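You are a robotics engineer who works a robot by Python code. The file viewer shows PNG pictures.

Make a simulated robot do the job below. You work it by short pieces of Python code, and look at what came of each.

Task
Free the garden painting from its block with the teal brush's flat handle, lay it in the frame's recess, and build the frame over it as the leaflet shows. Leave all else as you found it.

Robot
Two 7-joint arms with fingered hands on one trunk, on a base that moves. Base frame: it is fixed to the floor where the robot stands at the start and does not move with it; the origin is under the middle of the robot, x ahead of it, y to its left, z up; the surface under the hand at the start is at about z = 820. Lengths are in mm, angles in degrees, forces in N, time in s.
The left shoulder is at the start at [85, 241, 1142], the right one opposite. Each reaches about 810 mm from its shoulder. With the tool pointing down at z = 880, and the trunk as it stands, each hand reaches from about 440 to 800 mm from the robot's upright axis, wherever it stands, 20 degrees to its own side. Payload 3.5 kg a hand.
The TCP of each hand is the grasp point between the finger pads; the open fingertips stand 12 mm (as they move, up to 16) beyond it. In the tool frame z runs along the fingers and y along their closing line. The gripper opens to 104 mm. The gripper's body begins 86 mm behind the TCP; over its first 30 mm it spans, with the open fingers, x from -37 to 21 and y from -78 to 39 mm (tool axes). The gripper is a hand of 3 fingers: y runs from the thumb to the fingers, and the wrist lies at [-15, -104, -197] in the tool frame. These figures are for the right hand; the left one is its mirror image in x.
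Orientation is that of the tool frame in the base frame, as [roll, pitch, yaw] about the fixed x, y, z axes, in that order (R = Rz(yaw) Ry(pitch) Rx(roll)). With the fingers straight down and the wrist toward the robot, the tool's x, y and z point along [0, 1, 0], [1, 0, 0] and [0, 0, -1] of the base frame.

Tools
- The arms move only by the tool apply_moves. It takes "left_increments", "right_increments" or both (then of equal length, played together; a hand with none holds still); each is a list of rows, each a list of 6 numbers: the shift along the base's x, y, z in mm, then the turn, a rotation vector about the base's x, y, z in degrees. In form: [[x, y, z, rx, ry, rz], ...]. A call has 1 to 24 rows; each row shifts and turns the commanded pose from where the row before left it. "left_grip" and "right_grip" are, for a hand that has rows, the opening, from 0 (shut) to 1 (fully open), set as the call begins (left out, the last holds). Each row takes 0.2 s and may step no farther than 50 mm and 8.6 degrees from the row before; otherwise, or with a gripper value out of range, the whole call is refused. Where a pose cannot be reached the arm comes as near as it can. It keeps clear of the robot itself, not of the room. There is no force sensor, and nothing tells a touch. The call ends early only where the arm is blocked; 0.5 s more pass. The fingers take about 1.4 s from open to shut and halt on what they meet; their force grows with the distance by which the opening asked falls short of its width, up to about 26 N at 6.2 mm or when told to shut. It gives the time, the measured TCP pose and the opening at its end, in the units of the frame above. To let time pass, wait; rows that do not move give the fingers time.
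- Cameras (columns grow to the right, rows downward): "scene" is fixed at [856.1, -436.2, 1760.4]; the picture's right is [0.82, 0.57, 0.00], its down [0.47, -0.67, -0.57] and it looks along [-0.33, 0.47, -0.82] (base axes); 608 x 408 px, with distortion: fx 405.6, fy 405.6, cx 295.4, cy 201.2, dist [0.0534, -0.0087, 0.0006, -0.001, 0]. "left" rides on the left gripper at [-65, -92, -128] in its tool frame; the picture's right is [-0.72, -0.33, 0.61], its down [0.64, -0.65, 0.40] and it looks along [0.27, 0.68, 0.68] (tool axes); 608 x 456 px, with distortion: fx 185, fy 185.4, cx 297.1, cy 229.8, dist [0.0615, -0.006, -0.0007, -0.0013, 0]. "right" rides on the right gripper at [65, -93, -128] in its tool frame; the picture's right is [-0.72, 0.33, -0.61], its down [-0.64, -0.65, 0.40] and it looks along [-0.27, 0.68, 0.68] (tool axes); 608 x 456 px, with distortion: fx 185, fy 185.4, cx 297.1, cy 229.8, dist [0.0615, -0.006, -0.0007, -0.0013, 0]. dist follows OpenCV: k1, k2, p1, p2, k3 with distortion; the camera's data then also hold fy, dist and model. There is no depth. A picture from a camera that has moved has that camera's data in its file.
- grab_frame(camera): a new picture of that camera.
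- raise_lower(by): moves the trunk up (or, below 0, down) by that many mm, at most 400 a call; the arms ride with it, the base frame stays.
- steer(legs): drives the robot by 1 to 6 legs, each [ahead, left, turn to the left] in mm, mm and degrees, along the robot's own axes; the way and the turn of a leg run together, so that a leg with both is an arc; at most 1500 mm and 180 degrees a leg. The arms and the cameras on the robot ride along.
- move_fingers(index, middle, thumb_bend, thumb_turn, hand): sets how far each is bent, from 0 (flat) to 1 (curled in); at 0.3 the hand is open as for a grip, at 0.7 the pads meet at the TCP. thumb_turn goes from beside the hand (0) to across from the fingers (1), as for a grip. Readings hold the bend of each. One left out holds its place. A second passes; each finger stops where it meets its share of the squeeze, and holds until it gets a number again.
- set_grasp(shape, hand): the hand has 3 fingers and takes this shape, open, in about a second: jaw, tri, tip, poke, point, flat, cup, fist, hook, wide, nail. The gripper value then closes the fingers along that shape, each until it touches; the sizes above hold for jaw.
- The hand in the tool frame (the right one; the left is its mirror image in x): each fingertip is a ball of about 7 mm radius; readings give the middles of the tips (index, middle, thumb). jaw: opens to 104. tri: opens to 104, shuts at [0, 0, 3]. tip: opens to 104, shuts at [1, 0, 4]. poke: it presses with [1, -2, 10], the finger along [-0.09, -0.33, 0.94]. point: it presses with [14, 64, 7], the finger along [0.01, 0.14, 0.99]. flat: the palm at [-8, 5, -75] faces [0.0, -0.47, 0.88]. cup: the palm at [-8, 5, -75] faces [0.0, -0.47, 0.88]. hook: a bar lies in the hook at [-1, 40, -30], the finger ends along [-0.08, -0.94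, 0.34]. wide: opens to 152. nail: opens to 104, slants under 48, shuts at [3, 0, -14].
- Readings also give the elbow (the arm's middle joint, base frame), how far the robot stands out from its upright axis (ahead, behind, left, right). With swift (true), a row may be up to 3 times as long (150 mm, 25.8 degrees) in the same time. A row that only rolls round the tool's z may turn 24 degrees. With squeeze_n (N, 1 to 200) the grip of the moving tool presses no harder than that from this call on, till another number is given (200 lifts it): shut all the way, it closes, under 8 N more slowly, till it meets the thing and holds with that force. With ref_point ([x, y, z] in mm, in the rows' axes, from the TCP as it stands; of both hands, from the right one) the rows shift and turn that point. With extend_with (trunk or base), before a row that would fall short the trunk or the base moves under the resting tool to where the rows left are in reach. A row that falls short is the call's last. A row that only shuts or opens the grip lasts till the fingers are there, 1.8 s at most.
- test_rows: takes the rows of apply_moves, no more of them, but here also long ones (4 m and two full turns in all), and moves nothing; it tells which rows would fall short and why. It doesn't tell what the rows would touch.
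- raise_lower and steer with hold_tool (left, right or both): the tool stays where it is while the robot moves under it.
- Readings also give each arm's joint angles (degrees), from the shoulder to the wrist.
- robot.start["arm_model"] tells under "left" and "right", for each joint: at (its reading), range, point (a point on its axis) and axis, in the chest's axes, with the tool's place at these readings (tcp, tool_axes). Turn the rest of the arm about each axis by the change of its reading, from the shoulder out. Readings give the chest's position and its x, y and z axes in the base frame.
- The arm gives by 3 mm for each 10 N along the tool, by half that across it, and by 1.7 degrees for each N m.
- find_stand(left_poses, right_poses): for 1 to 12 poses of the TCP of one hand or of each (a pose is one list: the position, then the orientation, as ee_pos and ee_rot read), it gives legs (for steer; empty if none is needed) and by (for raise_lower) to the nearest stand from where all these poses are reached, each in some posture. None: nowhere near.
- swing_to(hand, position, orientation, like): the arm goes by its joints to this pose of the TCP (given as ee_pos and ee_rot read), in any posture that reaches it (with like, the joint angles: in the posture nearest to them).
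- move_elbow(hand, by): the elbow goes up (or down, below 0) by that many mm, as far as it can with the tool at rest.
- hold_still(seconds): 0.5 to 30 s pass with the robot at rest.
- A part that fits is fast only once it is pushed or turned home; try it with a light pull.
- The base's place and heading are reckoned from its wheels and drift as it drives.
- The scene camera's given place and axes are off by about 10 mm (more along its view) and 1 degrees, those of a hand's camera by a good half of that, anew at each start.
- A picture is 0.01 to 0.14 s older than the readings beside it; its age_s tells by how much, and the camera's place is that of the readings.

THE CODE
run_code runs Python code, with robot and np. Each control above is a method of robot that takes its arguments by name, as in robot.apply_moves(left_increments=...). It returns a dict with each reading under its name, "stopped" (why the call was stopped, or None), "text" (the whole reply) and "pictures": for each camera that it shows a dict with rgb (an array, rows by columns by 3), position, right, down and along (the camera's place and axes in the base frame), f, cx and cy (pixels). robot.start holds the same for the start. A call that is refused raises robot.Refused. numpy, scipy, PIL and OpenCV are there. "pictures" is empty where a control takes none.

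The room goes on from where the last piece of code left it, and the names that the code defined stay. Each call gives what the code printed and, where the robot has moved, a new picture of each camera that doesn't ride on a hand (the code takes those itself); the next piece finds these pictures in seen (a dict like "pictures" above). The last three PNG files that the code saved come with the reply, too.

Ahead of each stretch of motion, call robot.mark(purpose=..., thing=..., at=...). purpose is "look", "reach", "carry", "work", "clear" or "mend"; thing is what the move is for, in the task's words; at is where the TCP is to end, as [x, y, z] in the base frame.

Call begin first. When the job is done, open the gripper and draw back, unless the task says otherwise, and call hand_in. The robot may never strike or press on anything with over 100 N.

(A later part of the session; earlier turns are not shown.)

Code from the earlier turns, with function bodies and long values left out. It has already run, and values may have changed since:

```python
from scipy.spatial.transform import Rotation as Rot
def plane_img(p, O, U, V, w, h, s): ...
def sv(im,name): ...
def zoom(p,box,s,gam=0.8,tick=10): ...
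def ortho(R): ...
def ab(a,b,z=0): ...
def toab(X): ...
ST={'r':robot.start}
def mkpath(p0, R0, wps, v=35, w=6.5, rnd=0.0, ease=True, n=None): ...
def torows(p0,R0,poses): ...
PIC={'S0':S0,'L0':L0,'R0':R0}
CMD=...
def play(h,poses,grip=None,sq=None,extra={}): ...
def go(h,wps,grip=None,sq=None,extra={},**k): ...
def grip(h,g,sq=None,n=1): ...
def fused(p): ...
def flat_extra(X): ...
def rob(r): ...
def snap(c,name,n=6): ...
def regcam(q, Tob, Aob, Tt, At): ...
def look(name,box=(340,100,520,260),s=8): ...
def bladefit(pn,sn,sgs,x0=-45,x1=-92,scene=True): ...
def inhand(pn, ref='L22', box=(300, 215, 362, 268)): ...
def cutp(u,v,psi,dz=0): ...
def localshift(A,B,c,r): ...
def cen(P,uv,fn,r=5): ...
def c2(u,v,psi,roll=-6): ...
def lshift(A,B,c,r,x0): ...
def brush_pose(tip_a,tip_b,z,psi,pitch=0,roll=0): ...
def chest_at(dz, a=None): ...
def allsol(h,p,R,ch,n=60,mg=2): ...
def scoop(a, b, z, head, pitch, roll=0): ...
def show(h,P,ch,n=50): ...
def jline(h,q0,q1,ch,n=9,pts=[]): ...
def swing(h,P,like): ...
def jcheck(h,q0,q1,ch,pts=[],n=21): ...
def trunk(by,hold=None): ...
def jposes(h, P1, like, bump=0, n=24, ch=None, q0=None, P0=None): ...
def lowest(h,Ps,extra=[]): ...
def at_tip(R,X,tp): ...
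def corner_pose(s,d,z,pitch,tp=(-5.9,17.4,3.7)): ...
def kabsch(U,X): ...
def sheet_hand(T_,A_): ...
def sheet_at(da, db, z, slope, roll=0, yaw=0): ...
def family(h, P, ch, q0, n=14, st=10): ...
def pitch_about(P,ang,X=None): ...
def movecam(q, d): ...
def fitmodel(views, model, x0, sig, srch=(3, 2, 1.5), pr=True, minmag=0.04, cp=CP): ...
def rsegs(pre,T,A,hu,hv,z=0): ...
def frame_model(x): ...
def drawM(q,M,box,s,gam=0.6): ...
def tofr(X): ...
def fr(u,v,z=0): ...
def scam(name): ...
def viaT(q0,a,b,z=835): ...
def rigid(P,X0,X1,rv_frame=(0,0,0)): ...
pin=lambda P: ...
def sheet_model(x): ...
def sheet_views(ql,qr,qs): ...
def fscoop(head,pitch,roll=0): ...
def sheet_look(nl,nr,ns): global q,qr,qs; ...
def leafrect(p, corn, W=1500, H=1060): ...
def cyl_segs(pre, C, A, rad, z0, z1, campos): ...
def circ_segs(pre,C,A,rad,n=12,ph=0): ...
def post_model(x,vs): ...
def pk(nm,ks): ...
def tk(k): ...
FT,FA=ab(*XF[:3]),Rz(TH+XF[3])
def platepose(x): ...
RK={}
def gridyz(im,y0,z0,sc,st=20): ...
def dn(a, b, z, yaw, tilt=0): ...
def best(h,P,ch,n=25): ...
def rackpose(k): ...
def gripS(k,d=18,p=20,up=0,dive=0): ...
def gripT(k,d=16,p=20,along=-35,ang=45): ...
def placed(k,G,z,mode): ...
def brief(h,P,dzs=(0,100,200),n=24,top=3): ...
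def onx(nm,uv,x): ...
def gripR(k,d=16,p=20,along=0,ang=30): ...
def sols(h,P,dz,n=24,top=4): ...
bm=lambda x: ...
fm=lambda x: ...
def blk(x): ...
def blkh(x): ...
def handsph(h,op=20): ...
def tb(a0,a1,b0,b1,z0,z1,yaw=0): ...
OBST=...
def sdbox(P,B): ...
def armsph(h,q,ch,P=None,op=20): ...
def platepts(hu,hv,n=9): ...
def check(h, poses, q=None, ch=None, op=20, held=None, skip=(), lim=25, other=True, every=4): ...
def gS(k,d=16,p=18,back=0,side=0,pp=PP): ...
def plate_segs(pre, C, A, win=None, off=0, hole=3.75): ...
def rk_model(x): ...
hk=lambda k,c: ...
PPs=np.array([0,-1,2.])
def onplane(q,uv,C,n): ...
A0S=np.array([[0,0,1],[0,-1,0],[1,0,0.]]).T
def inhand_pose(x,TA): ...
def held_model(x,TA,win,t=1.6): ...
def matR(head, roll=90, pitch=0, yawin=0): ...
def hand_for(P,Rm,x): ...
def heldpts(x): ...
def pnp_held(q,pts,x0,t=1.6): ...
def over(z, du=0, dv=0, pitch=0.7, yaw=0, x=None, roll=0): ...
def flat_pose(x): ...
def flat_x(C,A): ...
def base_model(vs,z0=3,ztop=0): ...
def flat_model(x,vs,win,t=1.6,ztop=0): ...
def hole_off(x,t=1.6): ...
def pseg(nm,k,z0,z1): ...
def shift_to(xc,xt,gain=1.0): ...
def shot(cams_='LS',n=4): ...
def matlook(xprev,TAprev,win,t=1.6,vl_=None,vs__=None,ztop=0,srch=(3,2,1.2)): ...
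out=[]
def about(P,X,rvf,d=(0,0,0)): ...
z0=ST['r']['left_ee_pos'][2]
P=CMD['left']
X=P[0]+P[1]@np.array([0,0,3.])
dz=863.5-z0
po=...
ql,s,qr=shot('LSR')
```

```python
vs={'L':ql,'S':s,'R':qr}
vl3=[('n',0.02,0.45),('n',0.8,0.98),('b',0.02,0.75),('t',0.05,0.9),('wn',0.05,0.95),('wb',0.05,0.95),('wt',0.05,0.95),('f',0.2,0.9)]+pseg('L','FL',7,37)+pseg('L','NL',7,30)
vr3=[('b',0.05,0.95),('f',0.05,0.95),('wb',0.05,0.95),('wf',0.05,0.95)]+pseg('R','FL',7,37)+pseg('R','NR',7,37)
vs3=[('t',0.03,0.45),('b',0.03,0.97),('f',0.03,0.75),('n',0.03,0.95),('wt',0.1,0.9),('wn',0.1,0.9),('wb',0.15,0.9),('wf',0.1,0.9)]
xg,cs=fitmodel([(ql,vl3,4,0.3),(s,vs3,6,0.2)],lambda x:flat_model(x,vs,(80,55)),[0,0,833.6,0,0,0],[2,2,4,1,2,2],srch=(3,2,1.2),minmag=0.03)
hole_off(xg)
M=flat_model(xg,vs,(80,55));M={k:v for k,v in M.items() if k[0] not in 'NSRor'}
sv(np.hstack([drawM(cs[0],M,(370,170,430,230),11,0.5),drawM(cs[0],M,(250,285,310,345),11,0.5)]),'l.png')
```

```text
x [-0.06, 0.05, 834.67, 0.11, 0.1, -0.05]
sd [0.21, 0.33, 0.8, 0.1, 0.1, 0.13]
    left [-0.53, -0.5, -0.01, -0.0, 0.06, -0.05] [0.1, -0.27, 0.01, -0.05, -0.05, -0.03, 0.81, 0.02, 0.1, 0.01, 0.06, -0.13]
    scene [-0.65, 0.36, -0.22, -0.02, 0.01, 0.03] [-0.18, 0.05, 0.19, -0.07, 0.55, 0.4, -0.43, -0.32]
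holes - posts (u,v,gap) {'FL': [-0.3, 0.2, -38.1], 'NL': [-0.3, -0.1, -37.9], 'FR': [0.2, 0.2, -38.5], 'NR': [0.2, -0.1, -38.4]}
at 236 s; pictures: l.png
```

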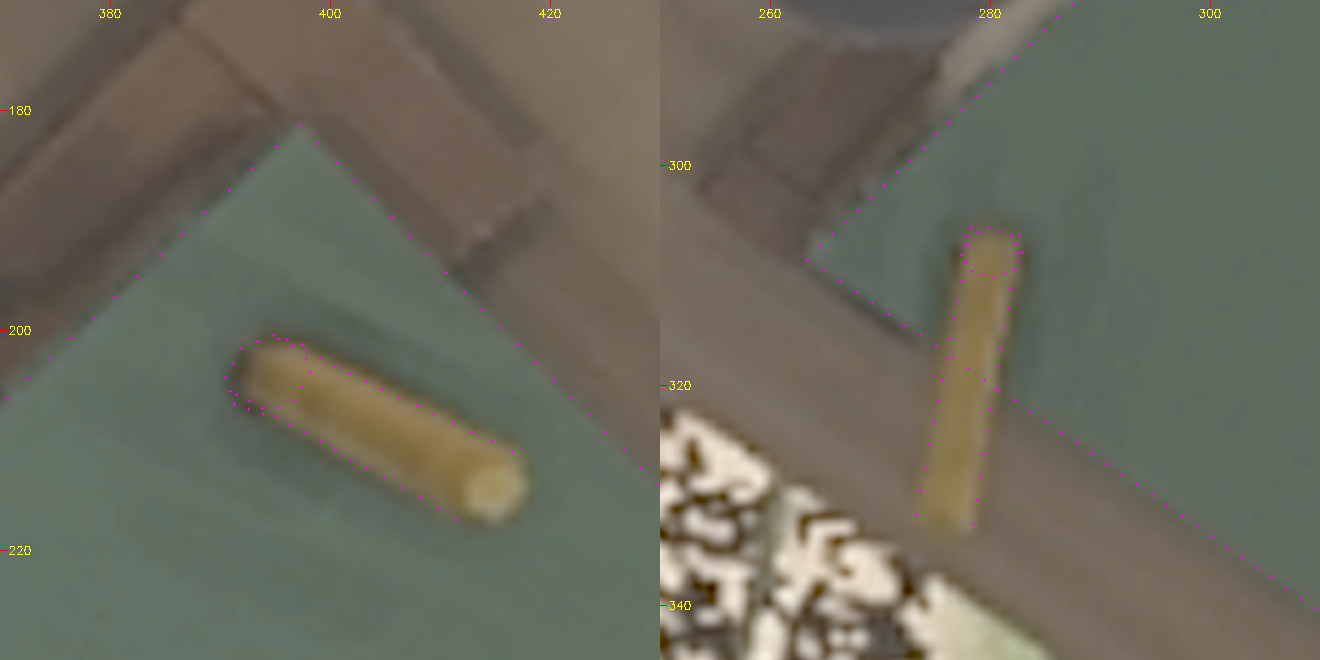

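```python
def handsph(h,op=20):
    s=-1 if h=='left' else 1;o=op/2
    S=[(6,7+o,3,7.5),(-11,7+o,4,7.5),(0,-8-o,3,7.5),(6,16+o*.85,-8,9),(-11,22+o*.85,-9,9),(0,-14-o*.9,-12,9),(6,24+o*.5,-34,10.5),(-12,37+o*.55,-34,10.5),(0,-26-o*.6,-42,12),(0,-27-o*.3,-65,16),
       (8,25,-62,13),(-14,32+o*.3,-60,12),(5,20,-90,19),(-18,20,-90,19),(-8,-20,-105,30),(-8,-55,-125,32),(-12,-80,-160,42),(-15,-104,-197,50),(65,-93,-136,22),(35,-95,-160,18),(-11,30+o*.7,-21,9.5)]
    S=np.array(S,float);S[:,0]*=s;return S
del OBST['green']
Gc=gS('cream',14,4,pp=PPs);Gp=gS('cream',14,4,back=50,pp=PPs);Gp50=(Gp[0]+np.array([0,0,50.]),Gp[1])
P=CMD['left'];wps=[(ab(330,315,935),P[1]),(ab(450,170,990),matR(-85,45)@Rot.from_rotvec(np.radians([12,0,0])).as_matrix().T@A0S.T if False else hand_for(ab(0,0),matR(-85,45),np.array([0,0,0,12,0,0.]))[1]),Gp50]
po=mkpath(*P,wps,v=42,w=7.5,rnd=2.5);print(len(po))
check('left',po,op=16,every=3)
t=robot.test_rows(left_increments=torows(*CMD['left'],po));print(t['text'][:200])
sols('left',Gc,50,top=2)
```

```text
19
   0 [283 311 888] [ 40 102 -81 124 -79  39 -79] 0.001
   3 [347 285 938] [ 29  94 -52 116 -68  61 -71] 0.0
   6 [401 230 967] [ 53  76 -63 100 -60  81 -56] 0.0
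   9 [445 154 984] [ 69  61 -80  86 -44  82 -46] 0.0
   12 [477  51 990] [ 72  47 -88  78 -28  73 -36] 0.0
   15 [503 -64 989] [ 66  31 -81  69 -23  63 -24] 0.0
   18 [ 523 -153  989] [ 63  17 -79  58 -17  55 -19] 0.0
  clearances {}
every row is in reach
left fingertips at the last pose, as now bent (base frame): [[532.0, -89.0, 984.0], [533.0, -89.0, 1001.0], [550.0, -76.0, 991.0]]
    50 [76, 8, -99, 47, 8, 56, -30] m30 elb [ 380.  202. 1073.]
    50 [66, 7, -75, 47, -22, 57, -17] m30 elb [ 363.  203. 1039.]
at 236 s; pictures: scene
```

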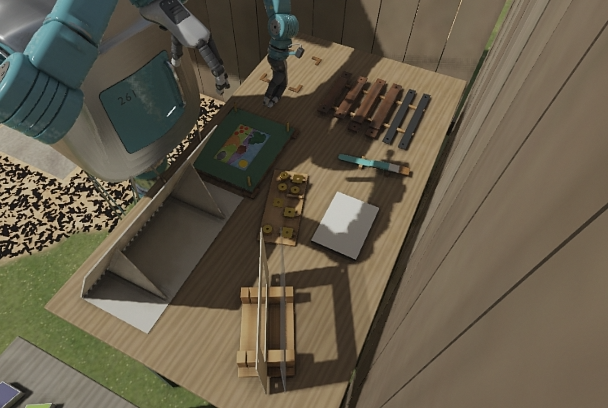

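```python
robot.mark(purpose='reach',thing='cream mat',at=[float(x) for x in Gc[0]])
play('left',po,grip=0.16,sq=200)
trunk(-50)
ql,s=shot('LS')
def one_model(x,k,t=1.6):
    T,A=platepose(x);C=T+A[:,0]*135+A[:,2]*110
    return {**plate_segs('',C,A,win=(85,60),off=t/2),**plate_segs('N',C,A,off=-t/2)}
x,cs=fitmodel([(ql,[('Nn',0.02,0.98),('t',0.02,0.3),('b',0.01,0.1),('wn',0.05,0.95),('wt',0.05,0.3)]+hk('','nb'),4,0.4),(s,[('Nt',0.25,0.95),('f',0.05,0.95)],6,0.3)],lambda x:one_model(x,'cream'),RK['cream'],[2,2,0.5,0.3,0.5],srch=(3,2,1.2),cp={'left':(0.01,0.01),'scene':(2,0.1)})
print(np.round(RK['cream'],1))
sv(drawM(cs[0],{k:v for k,v in one_model(x,'cream').items() if k[0]!='N' or k=='Nn'},(220,150,500,420),4),'m.png')
```

```text
t 240.0 stopped None base [-1.9, -2.5, 0.1] chest [35.4, -0.4, 1245.5]
  left [542.0, -81.7, 988.0] [-90.8, -88.7, -147.7] w 14.3 q [58.3, 14.2, -66.6, 56.3, -31.2, 58.1, -12.4] elb [300.8, 291.2, 1072.6]
  ab [ 525.4 -156.3  988. ] err [ 2.5 -3.2 -0.8] [-0.08 -0.   -0.18]
t 241.3 stopped None base [-2.0, -2.5, 0.1] chest [48.9, 0.2, 1195.6]
  left [539.1, -81.0, 941.0] [-90.1, -88.6, -148.4] w 14.3 q [55.9, 16.1, -60.6, 64.1, -39.2, 56.3, -7.3] elb [299.3, 300.1, 1005.8]
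  right [345.1, -1.4, 1209.9] [-179.9, 0.0, 90.0] w 103.6 q [122.7, 10.2, -65.3, 116.4, 89.0, -115.4, 103.3] elb [336.0, -268.1, 1331.2]
  ab [ 522.6 -155.2  941. ] err [-0.3 -2.1  2.2] [-0.06 -0.1  -0.18]
  ab [ 341.5  -49.4 1209.9] err [-1.8  2.1  1.8] [-0.09  0.11  0.  ]
['L85', 'S45']
x [543.2, -185.48, 828.3, -62.32, 1.18]
sd [0.19, 0.54, 0.22, 0.16, 0.1]
    left [0.0, 0.0, 0.0, -0.0, 0.0, 0.0] [-0.01, -0.08, 0.08, -0.08, 0.37, 0.24, -0.23, -0.08, -0.09, 0.07, -0.18, -1.09, -1.04]
    scene [-2.64, -0.22, 0.49, 0.03, 0.07, 0.02] [0.05, 0.01]
[ 543.6 -185.2  828.8  -62.3    1.3]
at 241 s; pictures: scene, m.png
```

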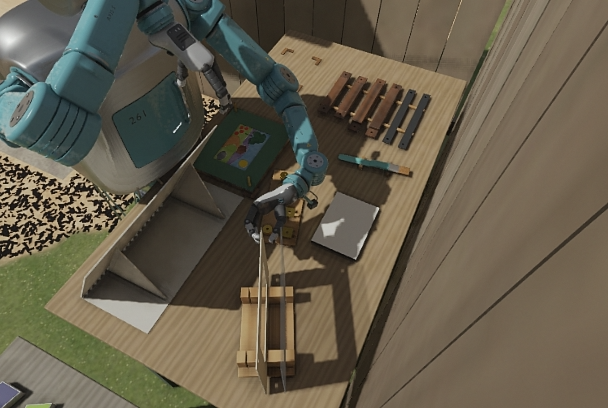

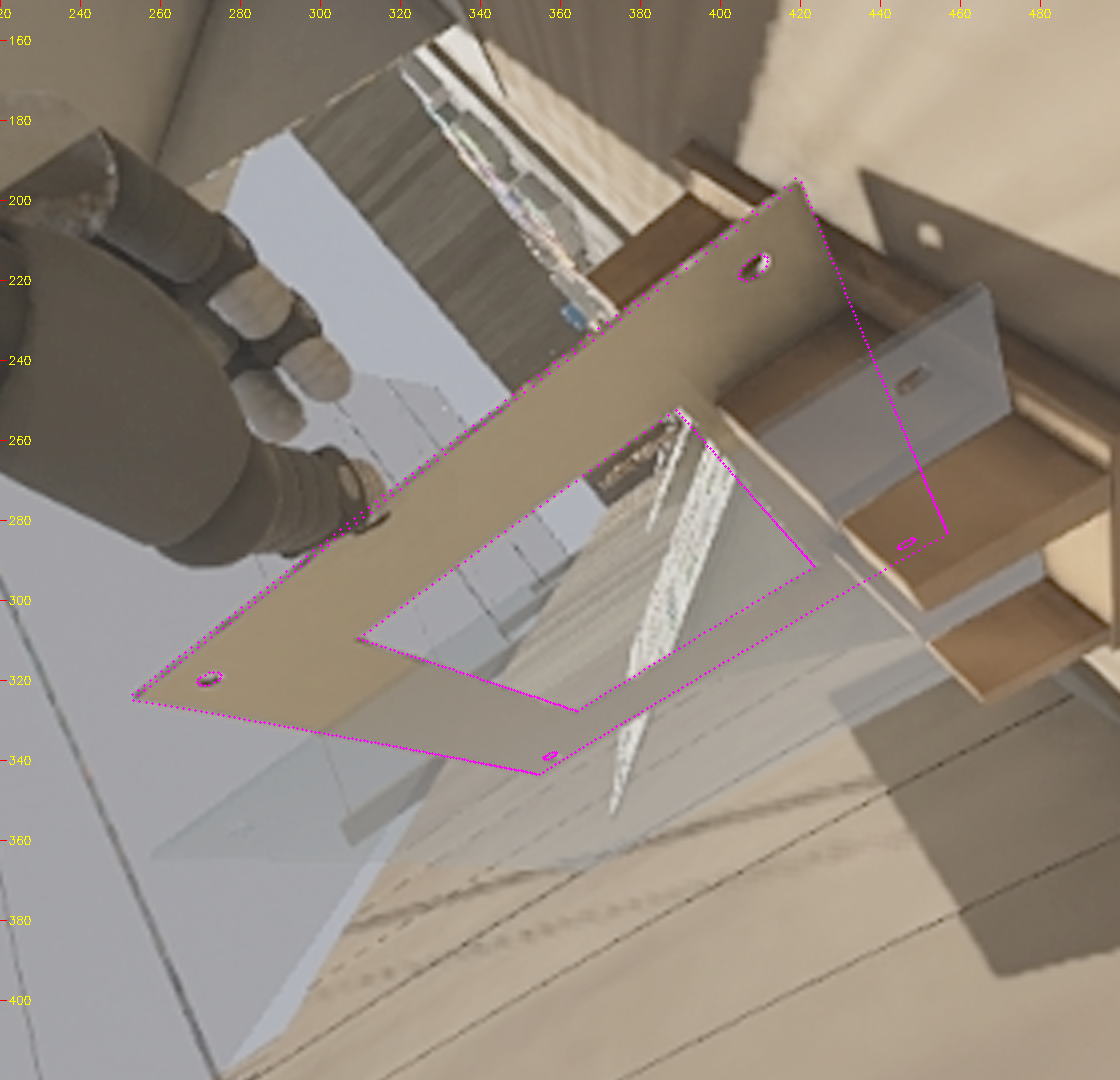

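```python
RK['cream']=x;Gc=gS('cream',13.5,4,pp=np.array([0,0.5,2.]))
go('left',[Gc],v=11,grip=0.16)
ql,=shot('L',2);C,A=rackpose('cream');T,Ah=ql['TA'];d=(T-C)@A;print('TCP in mat',np.round(d,1))
if 9.5<d[0]+135<14.5 and abs(d[1])<3:
    grip('left',0.0,200);ql0,=shot('L',2)
    robot.mark(purpose='carry',thing='cream mat',at=[float(x) for x in fr(0,123,39)])
    P=CMD['left'];go('left',[(P[0]+A[:,2]*40,P[1]),(P[0]+A[:,2]*76,P[1])],v=15)
    print(ST['r']['left_fingertips']);ql,s=shot('LS',3)
    T,Ah=ql0['TA'];x0=np.r_[Ah.T@(C-A[:,0]*120-T),np.degrees(Rot.from_matrix(Ah.T@A@A0S.T).as_rotvec())];print('at the grasp',np.round(x0,1));x0[4]-=4
    XH,cs=fitmodel([(ql,[('Nn',0.02,0.4),('Nn',0.78,0.98),('t',0.02,0.95),('b',0.02,0.6),('wb',0.05,0.95),('wt',0.05,0.95),('f',0.1,0.9)]+hk('','nb'),4,0.4),(s,[('Nt',0.2,0.95),('f',0.05,0.95)],6,0.3)],lambda x:held_model(x,ql['TA'],(85,60)),x0,[2,2,2,3,3,3],srch=(7,4,2,1.2),cp={'left':(0.1,0.03),'scene':(1.5,0.1)})
    sv(drawM(cs[0],{k:v for k,v in held_model(XH,ql['TA'],(85,60)).items() if k[0]!='N'},(200,140,470,360),4),'n.png')
    C,A=inhand_pose(XH,ql['TA']);print([np.round(toab(C+A@np.array([l,0,-110]))) for l in (-135,135)])
```

```text
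t 243.1 stopped None base [-1.9, -2.5, 0.1] chest [49.4, 0.3, 1195.5]
  left [567.7, -119.9, 939.8] [-85.6, -88.7, -153.0] w 14.3 q [61.0, 4.7, -60.2, 45.8, -38.8, 61.1, -11.4] elb [319.7, 242.2, 1021.5]
  ab [ 545.5 -197.7  939.8] err [-1.6 -1.3  1.5] [-0.12 -0.18 -0.29]
['L86']
TCP in mat [-122.2   -0.3    2.6]
t 244.3 stopped None base [-1.9, -2.5, 0.1] chest [49.4, 0.2, 1195.5]
  left [567.6, -119.6, 939.5] [-90.1, -88.7, -148.4] w 0.1 q [60.9, 4.8, -60.2, 46.0, -38.9, 61.0, -11.3] elb [318.1, 238.5, 1023.6]
  ab [ 545.4 -197.4  939.5] err [-1.7 -1.   1.2] [-0.03 -0.14 -0.19]
  tips [[-6.0, 6.1, 5.7], [11.2, 7.2, 4.2], [0.4, -5.0, 3.2]] bend [0.69, 0.7, 0.7, 1.0]
['L87']
t 246.2 stopped None base [-1.9, -2.5, 0.1] chest [49.4, 0.3, 1195.5]
  left [568.0, -121.8, 1014.9] [-94.7, -88.7, -143.9] w 0.1 q [65.6, 10.4, -61.5, 60.9, -40.0, 53.7, 1.4] elb [330.5, 269.1, 1040.8]
  ab [ 545.5 -199.7 1014.9] err [-0.2 -2.5  0.6] [ 0.07 -0.09 -0.28]
[[-6.2, 4.1, 4.1], [10.4, 6.5, 4.2], [0.4, -5.0, 3.2]]
['L88', 'S46']
at the grasp [-2.4 -0.4  2.5  4.2 -0.1 -0.1]
x [-2.65, 2.16, 2.86, 6.97, -8.41, 2.77]
sd [0.22, 0.24, 0.31, 0.07, 0.08, 0.12]
    left [0.0, 0.01, 0.0, -0.0, -0.0, 0.0] [0.05, -0.14, -0.09, -0.05, 0.17, 0.2, -0.04, -0.61, 0.01, 0.11, -0.47, -0.65, -0.93, -1.02, -0.2]
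    scene [1.06, -0.78, -0.3, -0.06, -0.06, -0.03] [0.01, -0.03]
[array([ 538., -173.,  906.]), array([ 675., -402.,  868.])]
at 246 s; pictures: scene, n.png
```

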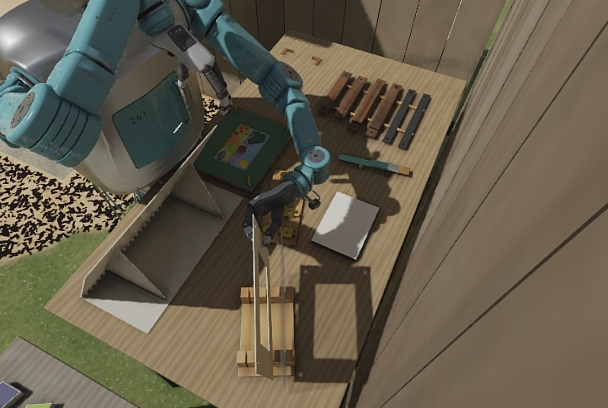

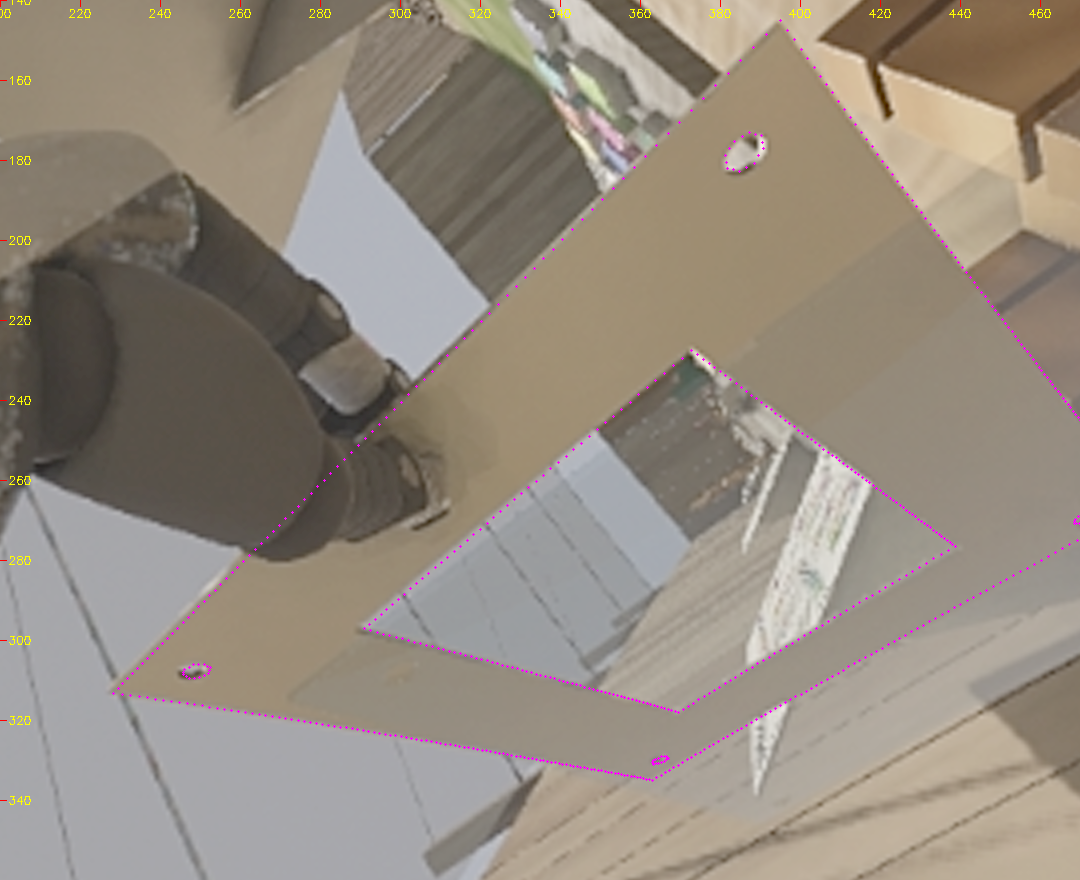

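```python
XN=np.array([-2.6,2,2.9,5,-8.4,2.5]);XF_=np.array([-2.6,1.2,3,-5,-8,0.])
Pa=(CMD['left'][0]+np.array([0,0,14.]),CMD['left'][1])
wps=[hand_for(ab(540,-192,1045),matR(-62,0,5),XN),hand_for(ab(505,-75,1040),matR(-78,0,4),XN),hand_for(ab(490,115,1020),matR(-90,20,2),XN),hand_for(ab(430,275,985),matR(-90,85,3),XF_),over(935,20,9,3,x=XF_)]
po=[Pa]+mkpath(*Pa,wps,v=40,w=7.5,rnd=1.0);print(len(po))
check('left',po,op=0,held=heldpts(XH),skip=('cream',),every=4)
t=robot.test_rows(left_increments=torows(*CMD['left'],po[:1]+po[1::2]+po[-1:]));print(t['text'][:200])
```

```text
24
   0 [ 546 -197 1028] [ 69  13 -66  63 -35  51   1] 0.0
   4 [ 513  -91 1043] [ 76  27 -81  67  -9  71 -12] 0.0
   8 [ 496   65 1028] [ 85  41 -97  63  -8  97 -31] 0.0
   12 [ 473  164 1012] [  90   56 -102   72  -20   97  -55] 0.0
   16 [445 234 996] [ 82  76 -90  88 -34  85 -78] 0.001
   20 [372 277 966] [  51   95  -72  104  -32   67 -107] 0.0
   23 [287 275 936] [  49  105  -87  117  -28   55 -124] 0.0
  clearances {'pane': (14.1, 0, 'h5'), 'rack': (8.5, 0, 'held')}
every row is in reach
left fingertips at the last pose, as now bent (base frame): [[253.0, 306.0, 933.0], [237.0, 306.0, 931.0], [247.0, 307.0, 942.0]]
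at 246 s; pictures: scene
```

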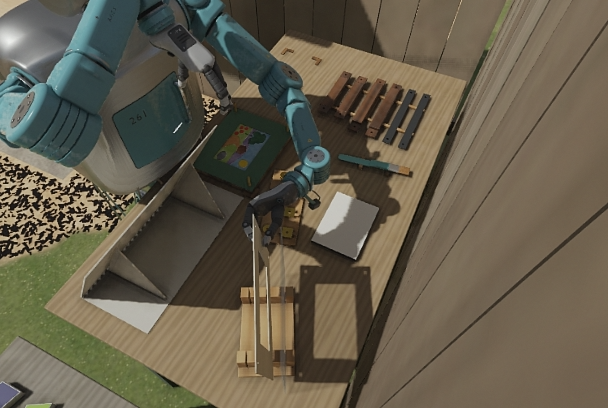

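```python
play('left',po);print(ST['r']['left_fingertips'])
ql,s=shot('LS',3);sv(zoom(ql,(180,100,480,360),4.4,0.55),'o.png');sv(zoom(s,(170,70,320,210),6,0.6),'p.png')
```

```text
t 251.5 stopped None base [-1.9, -2.5, 0.1] chest [49.2, 0.3, 1196.1]
  left [246.9, 310.4, 941.5] [-88.0, -0.1, -179.5] w 0.1 q [20.9, 108.2, -64.9, 117.5, -17.0, 51.9, -133.5] elb [65.1, 534.7, 1262.5]
  ab [287.7 273.  941.5] err [ 0.4 -1.7  5.4] [0.02 0.03 0.05]
[[-6.2, 4.1, 4.1], [10.3, 6.3, 2.7], [-1.3, -5.1, 2.6]]
['L89', 'S47']
at 252 s; pictures: scene, o.png, p.png
```

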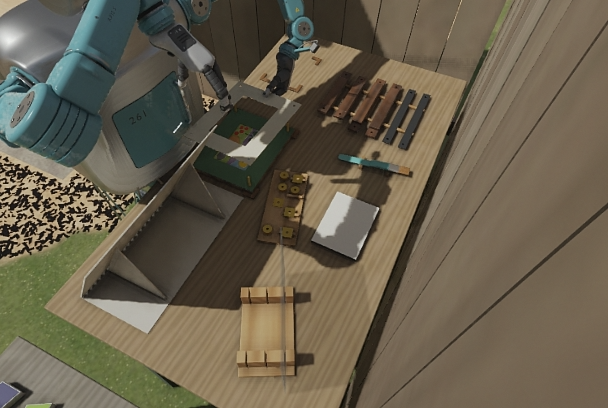

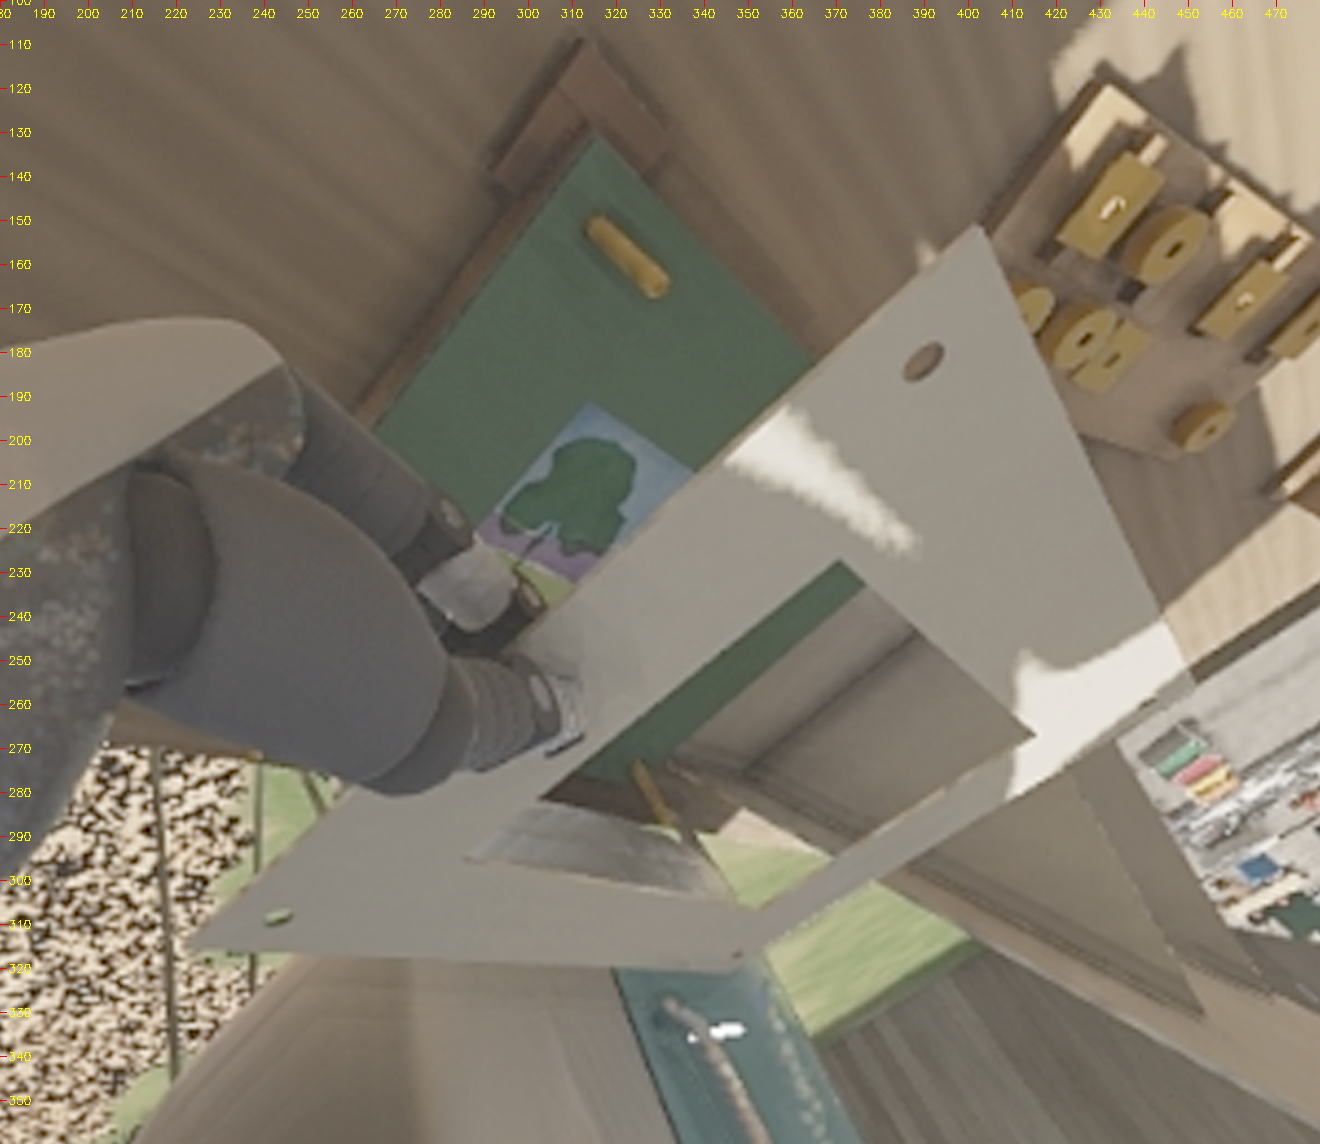

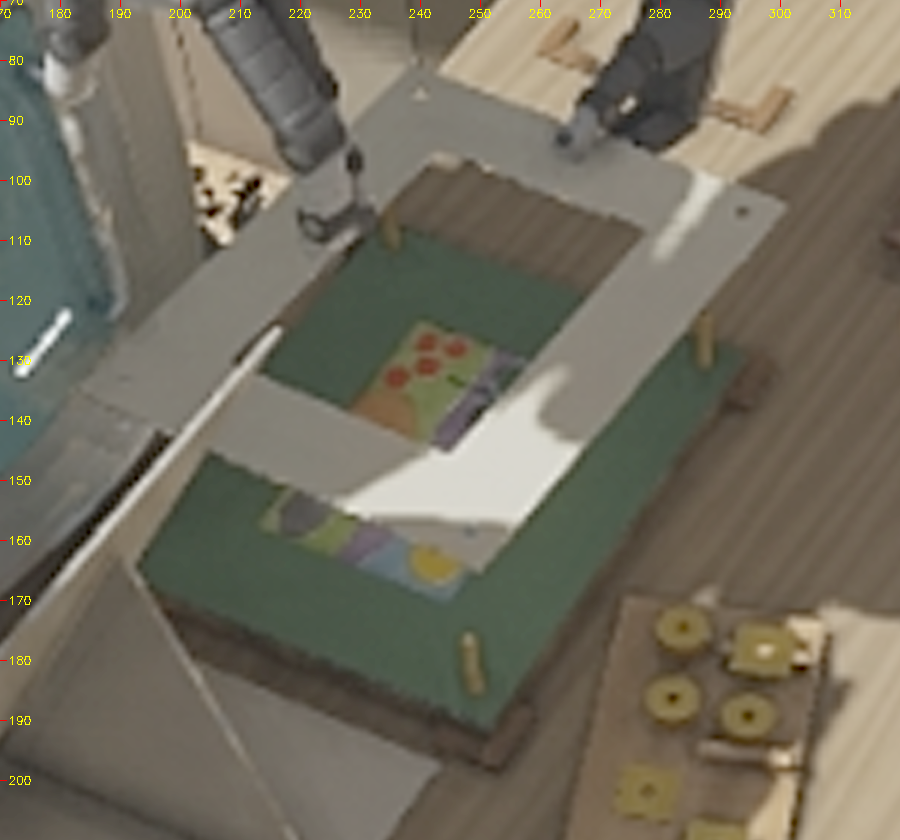

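```python
x0=pnp_held(ql,[((-135,-110),(402,150.7)),((-135,110),(222.5,315.5)),((135,110),(349,320.5)),((135,-110),(451,256))],XF_)
vs={'L':ql,'S':s};x0=flat_x(*inhand_pose(x0,ql['TA']))
vl=[('n',0.02,0.38),('Nn',0.8,0.98),('t',0.02,0.95),('b',0.02,0.75),('f',0.3,0.95),('wn',0.05,0.45),('wb',0.05,0.95),('wt',0.05,0.95),('oL',0.6,0.98),('oF',0.75,0.99)]+pseg('L','FL',5,37)+hk('','nb')
vs_=[('b',0.03,0.97),('f',0.03,0.6),('n',0.03,0.3),('n',0.65,0.95),('wn',0.1,0.9),('wb',0.15,0.9),('wf',0.1,0.9),('oF',0.03,0.97),('oR',0.3,0.97)]
xm,cs=fitmodel([(ql,vl,4,0.3),(s,vs_,6,0.2)],lambda x:flat_model(x,vs,(85,60),ztop=1.8),x0,[3,3,5,2,3,3],srch=(3,2,1.2),minmag=0.03)
hole_off(xm);TAm=cs[0]['TA']
def to_inhand(xm,TA):
    C,A=flat_pose(xm);T,Ah=TA;return np.r_[Ah.T@(C-A[:,0]*120-T),np.degrees(Rot.from_matrix(Ah.T@A@A0S.T).as_rotvec())]
XH=to_inhand(xm,TAm);print('in hand',np.round(XH,1),'hand pitch',np.degrees(np.arcsin(-TAm[1][2,2])))
M=flat_model(xm,vs,(85,60),ztop=1.8);M={k:v for k,v in M.items() if (k[0]!='N' or k=='Nn') and k[0] not in 'Sr'}
sv(drawM(cs[0],M,(200,110,470,340),4.4,0.5),'q.png')
```

```text
pnp [-3.4  2.1  3.6 -0.7 -4.6  1.3] [-0.2  0.   0.8  0.2 -2.5  0.9  1.1 -1. ]
x [13.29, 9.45, 941.6, -3.52, -0.94, 1.28]
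sd [0.23, 0.31, 0.38, 0.1, 0.1, 0.12]
    left [-0.89, 0.68, -0.28, 0.13, -0.06, -0.03] [-0.28, -0.43, -0.06, -0.07, 0.19, 0.11, 0.09, 0.13, -0.07, 0.14, 0.32, -0.07, 0.97, -0.57, -0.92, -0.99, -0.84, 0.86]
    scene [0.48, -0.2, -0.02, -0.03, 0.06, -0.02] [-0.18, -0.16, -0.19, 0.07, -0.05, 0.13, 0.13, -0.05, 0.02]
holes - posts (u,v,gap) {'FL': [20.4, 3.5, 68.8], 'NL': [20.8, 14.9, 64.7], 'FR': [5.8, 3.9, 72.7], 'NR': [6.2, 15.4, 68.6]}
in hand [-3.3  1.6  2.2 -0.9 -4.5  1.4] hand pitch -1.795598166767062
at 252 s; pictures: q.png
```

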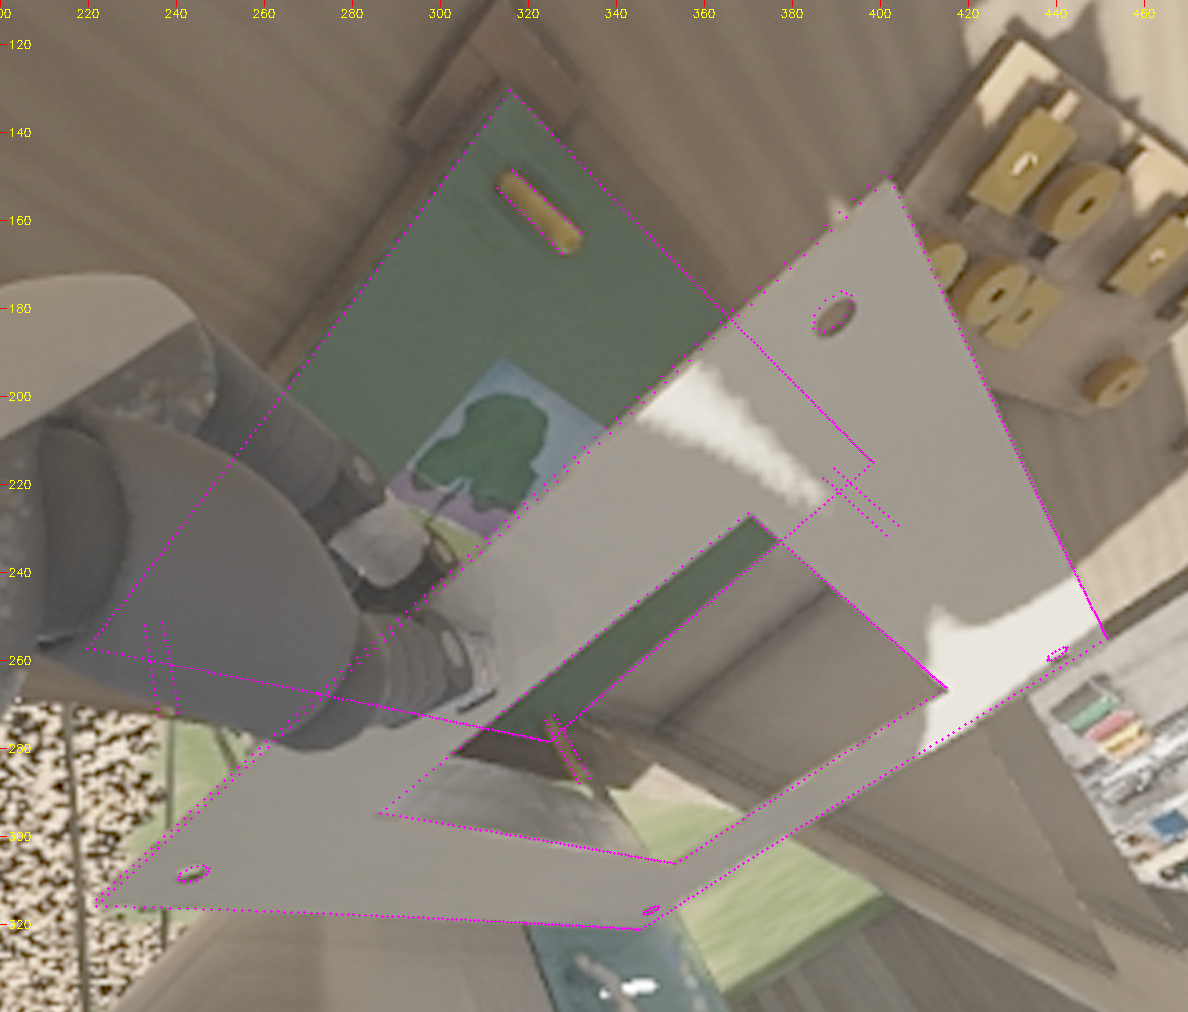

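```python
vl=[('Nn',0.02,0.38),('Nn',0.8,0.98),('t',0.02,0.95),('b',0.02,0.75),('f',0.3,0.95),('wn',0.05,0.45),('wb',0.05,0.95),('wt',0.05,0.95),('oL',0.6,0.98),('oF',0.75,0.99)]+pseg('L','FL',5,37)+hk('','nb')*3
xm,cs=fitmodel([(ql,vl,4,0.3),(s,vs_,6,0.2)],lambda x:flat_model(x,vs,(85,60),ztop=1.8),xm+np.array([0,-1,0,0,0,0]),[3,3,5,2,3,3],srch=(1.5,1.2),minmag=0.03);TAm=cs[0]['TA']
xt=np.array([0,0,883.,0,0.8,0])
go('left',[shift_to(xm,xt)],v=16,w=2)
vl=[('Nn',0.02,0.38),('Nn',0.8,0.98),('t',0.02,0.6),('b',0.02,0.98),('f',0.05,0.95),('wn',0.05,0.35),('wb',0.05,0.95),('wt',0.05,0.95),('oL',0.6,0.98),('oF',0.86,0.99)]+pseg('L','FL',4,26)+pseg('L','NL',10,28)+hk('','nb')*3
vs_=[('t',0.03,0.45),('b',0.03,0.97),('f',0.03,0.75),('n',0.03,0.3),('n',0.65,0.95),('wt',0.1,0.9),('wn',0.1,0.9),('wb',0.15,0.9),('wf',0.1,0.9),('oF',0.03,0.97),('oR',0.3,0.97)]
xm,TAm=matlook(xm,TAm,(85,60),ztop=1.8,srch=(3,2,1.2));print(np.round(to_inhand(xm,TAm),1))
```

```text
x [13.22, 8.64, 942.09, -3.48, -0.94, 1.38]
sd [0.23, 0.3, 0.38, 0.1, 0.09, 0.12]
    left [-0.78, 0.97, -0.13, 0.1, -0.01, -0.01] [-0.08, -0.67, -0.1, -0.09, 0.06, -0.63, 0.23, 0.19, -0.04, 0.12, 0.33, -0.05, 0.36, 0.57, 0.16, 0.04, -0.07, -0.08, 0.39, 0.27, 0.36, 0.57, 0.16, 0.04, -0.07, -0.08, 0.39, 0.27, 0.36, 0.57, 0.16, 0.04, -0.07, -0.08, 0.39, 0.27]
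    scene [0.11, -0.31, -0.14, -0.01, 0.04, 0.01] [-0.13, -0.19, -0.15, 0.04, -0.08, 0.18, 0.1, 0.01, -0.05]
t 253.2 stopped None base [-1.9, -2.5, 0.1] chest [49.2, 0.3, 1196.1]
  left [227.5, 299.8, 882.4] [-89.8, -1.6, -175.9] w 0.1 q [18.2, 101.9, -71.1, 116.5, -17.3, 42.4, -137.6] elb [72.6, 541.6, 1230.6]
  ab [267.  265.2 882.4] err [ 0.5 -0.9  1.6] [0.19 0.   0.14]
['L90', 'S48', 'R19']
x [-0.5, 0.11, 879.23, -0.68, 1.51, -0.59]
sd [0.2, 0.28, 0.35, 0.09, 0.1, 0.12]
    left [-0.45, -0.03, 0.71, -0.1, 0.04, -0.06] [0.02, -0.56, -0.22, -0.07, 0.07, -0.39, 0.58, 0.31, 0.09, -0.37, -0.01, -0.18, -0.03, -0.02, 0.29, -0.03, 0.27, 0.01, 0.02, -0.03, 0.2, 0.39, 0.29, -0.03, 0.27, 0.01, 0.02, -0.03, 0.2, 0.39, 0.29, -0.03, 0.27, 0.01, 0.02, -0.03, 0.2, 0.39]
    scene [-0.41, 0.51, -0.51, -0.0, 0.0, 0.04] [0.3, -0.04, -0.09, -0.03, -0.02, -0.05, -0.17, 0.27, 0.22, -0.01, -0.27]
holes - posts (u,v,gap) {'FL': [0.9, -1.0, 8.5], 'NL': [0.9, 1.2, 10.4], 'FR': [-1.9, -0.9, 2.2], 'NR': [-1.9, 1.3, 4.2]}
[-3.2  1.1  2.6 -1.7 -3.8  1.1]
at 253 s; pictures: scene, L90.png, R19.png
```

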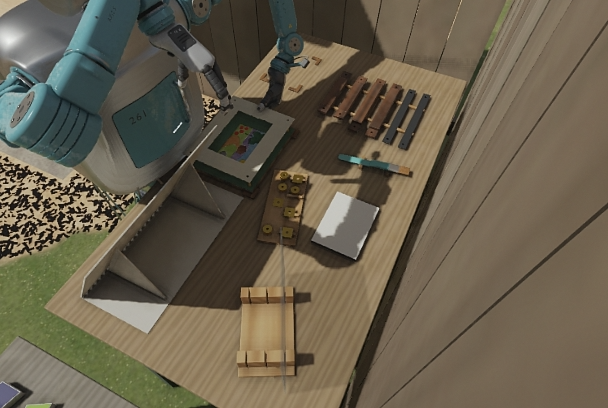

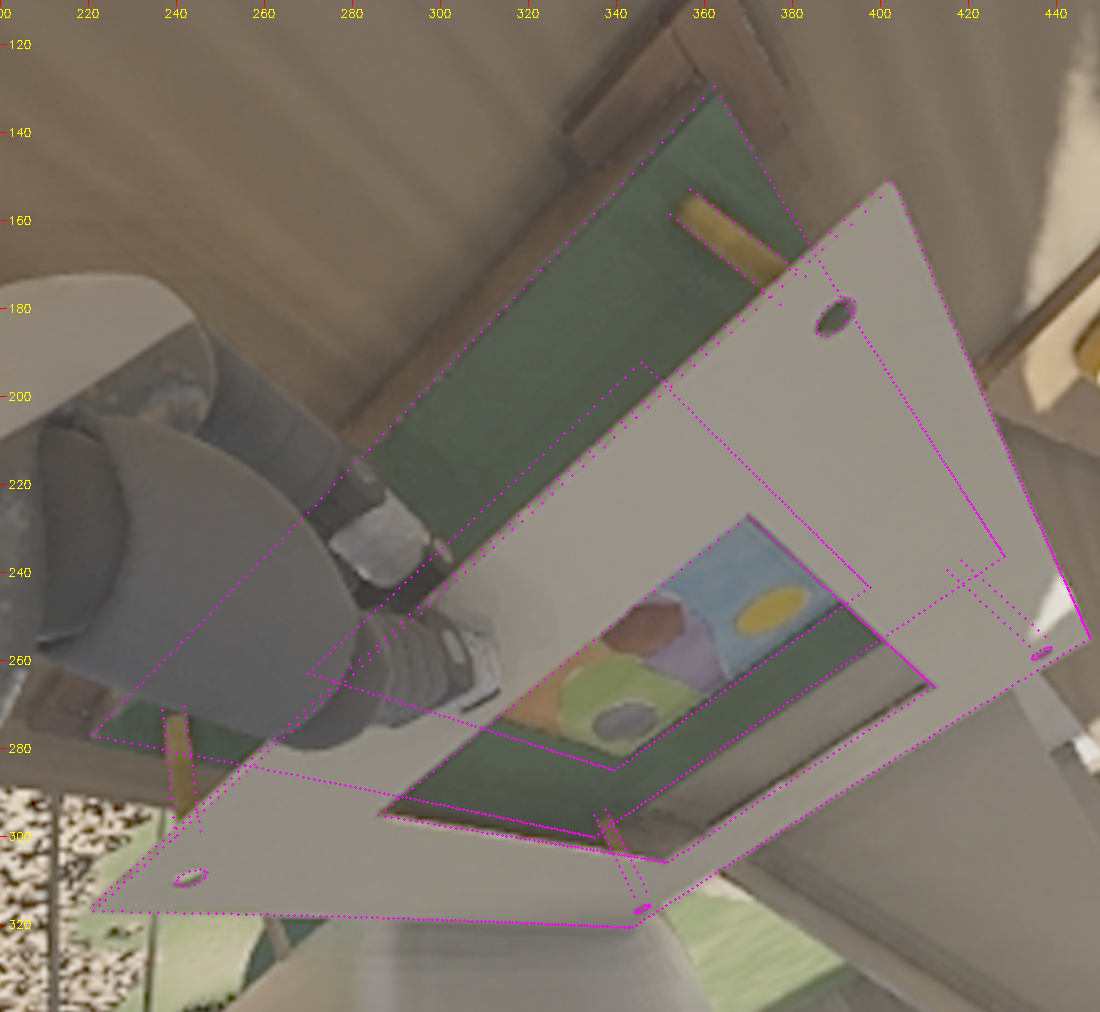

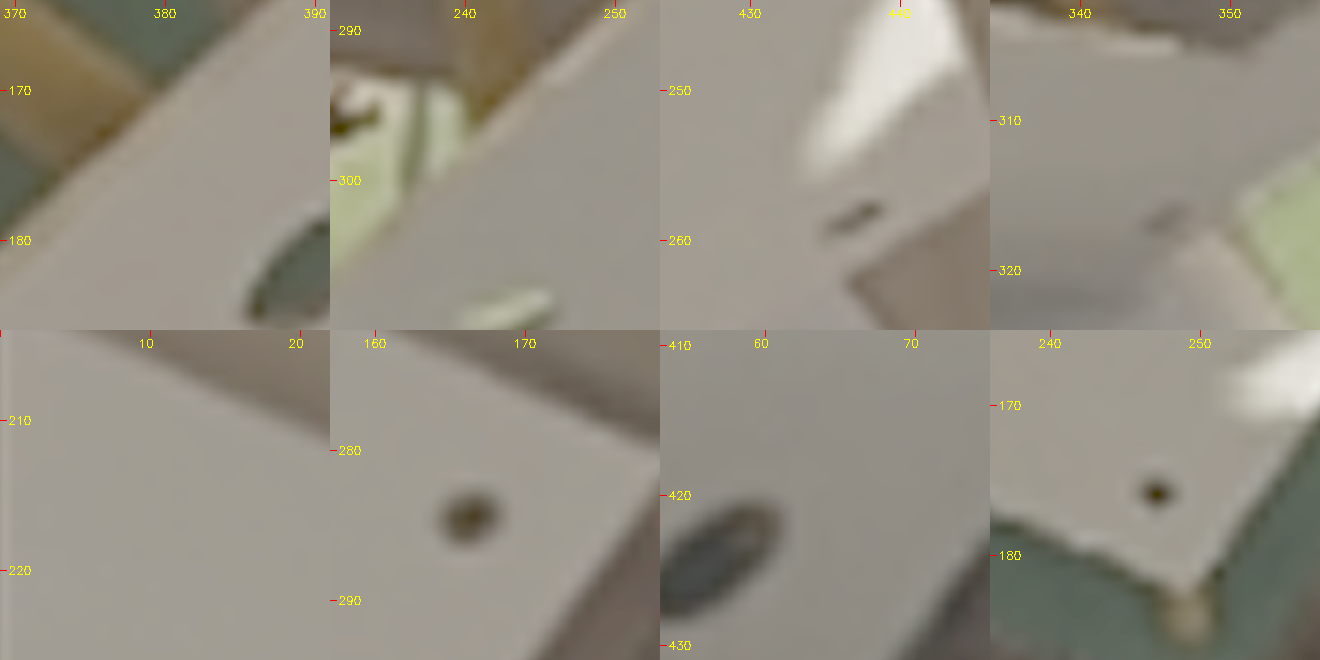

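```python
xt=np.array([0,0,xm[2],0,xm[4],0.]);xt2=xt-np.array([0,0,5,0,0,0])
play('left',[shift_to(xm,xt,0.7),shift_to(xm,xt),shift_to(xm,xt),shift_to(xm,xt2)])
xm,TAm=matlook(xm,TAm,(85,60),ztop=1.8,srch=(3,2,1.2));print(np.round(to_inhand(xm,TAm),1))
```

```text
t 254.4 stopped None base [-1.9, -2.5, 0.1] chest [49.2, 0.4, 1196.1]
  left [227.1, 299.1, 876.7] [-89.7, -0.8, -175.6] w 0.1 q [18.4, 101.3, -72.4, 116.2, -16.1, 41.4, -139.8] elb [70.7, 542.3, 1224.2]
  ab [266.5 264.6 876.7] err [ 0.9 -1.4  0.9] [ 0.03 -0.2  -0.21]
['L91', 'S49', 'R20']
x [-1.23, 0.44, 875.93, -0.38, 0.6, -0.06]
sd [0.2, 0.3, 0.35, 0.09, 0.1, 0.11]
    left [-0.5, 0.73, 0.56, -0.08, 0.07, -0.01] [0.06, -0.37, -0.24, -0.07, 0.08, -0.53, 0.67, 0.3, 0.05, -0.38, 0.03, -0.12, -0.12, 0.08, 0.4, 0.1, 0.39, 0.08, 0.01, 0.13, 0.17, 0.42, 0.4, 0.1, 0.39, 0.08, 0.01, 0.13, 0.17, 0.42, 0.4, 0.1, 0.39, 0.08, 0.01, 0.13, 0.17, 0.42]
    scene [-0.61, 0.1, -0.62, -0.01, 0.0, 0.03] [0.2, -0.02, -0.12, -0.06, 0.05, -0.12, -0.16, 0.29, 0.24, 0.02, -0.38]
holes - posts (u,v,gap) {'FL': [-0.4, -0.2, 4.2], 'NL': [-0.4, 1.1, 4.4], 'FR': [-2.0, -0.2, 1.7], 'NR': [-2.0, 1.1, 1.9]}
[-3.1  1.   2.3 -0.9 -3.6  0.8]
at 254 s; pictures: scene, L91.png, R20.png
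```

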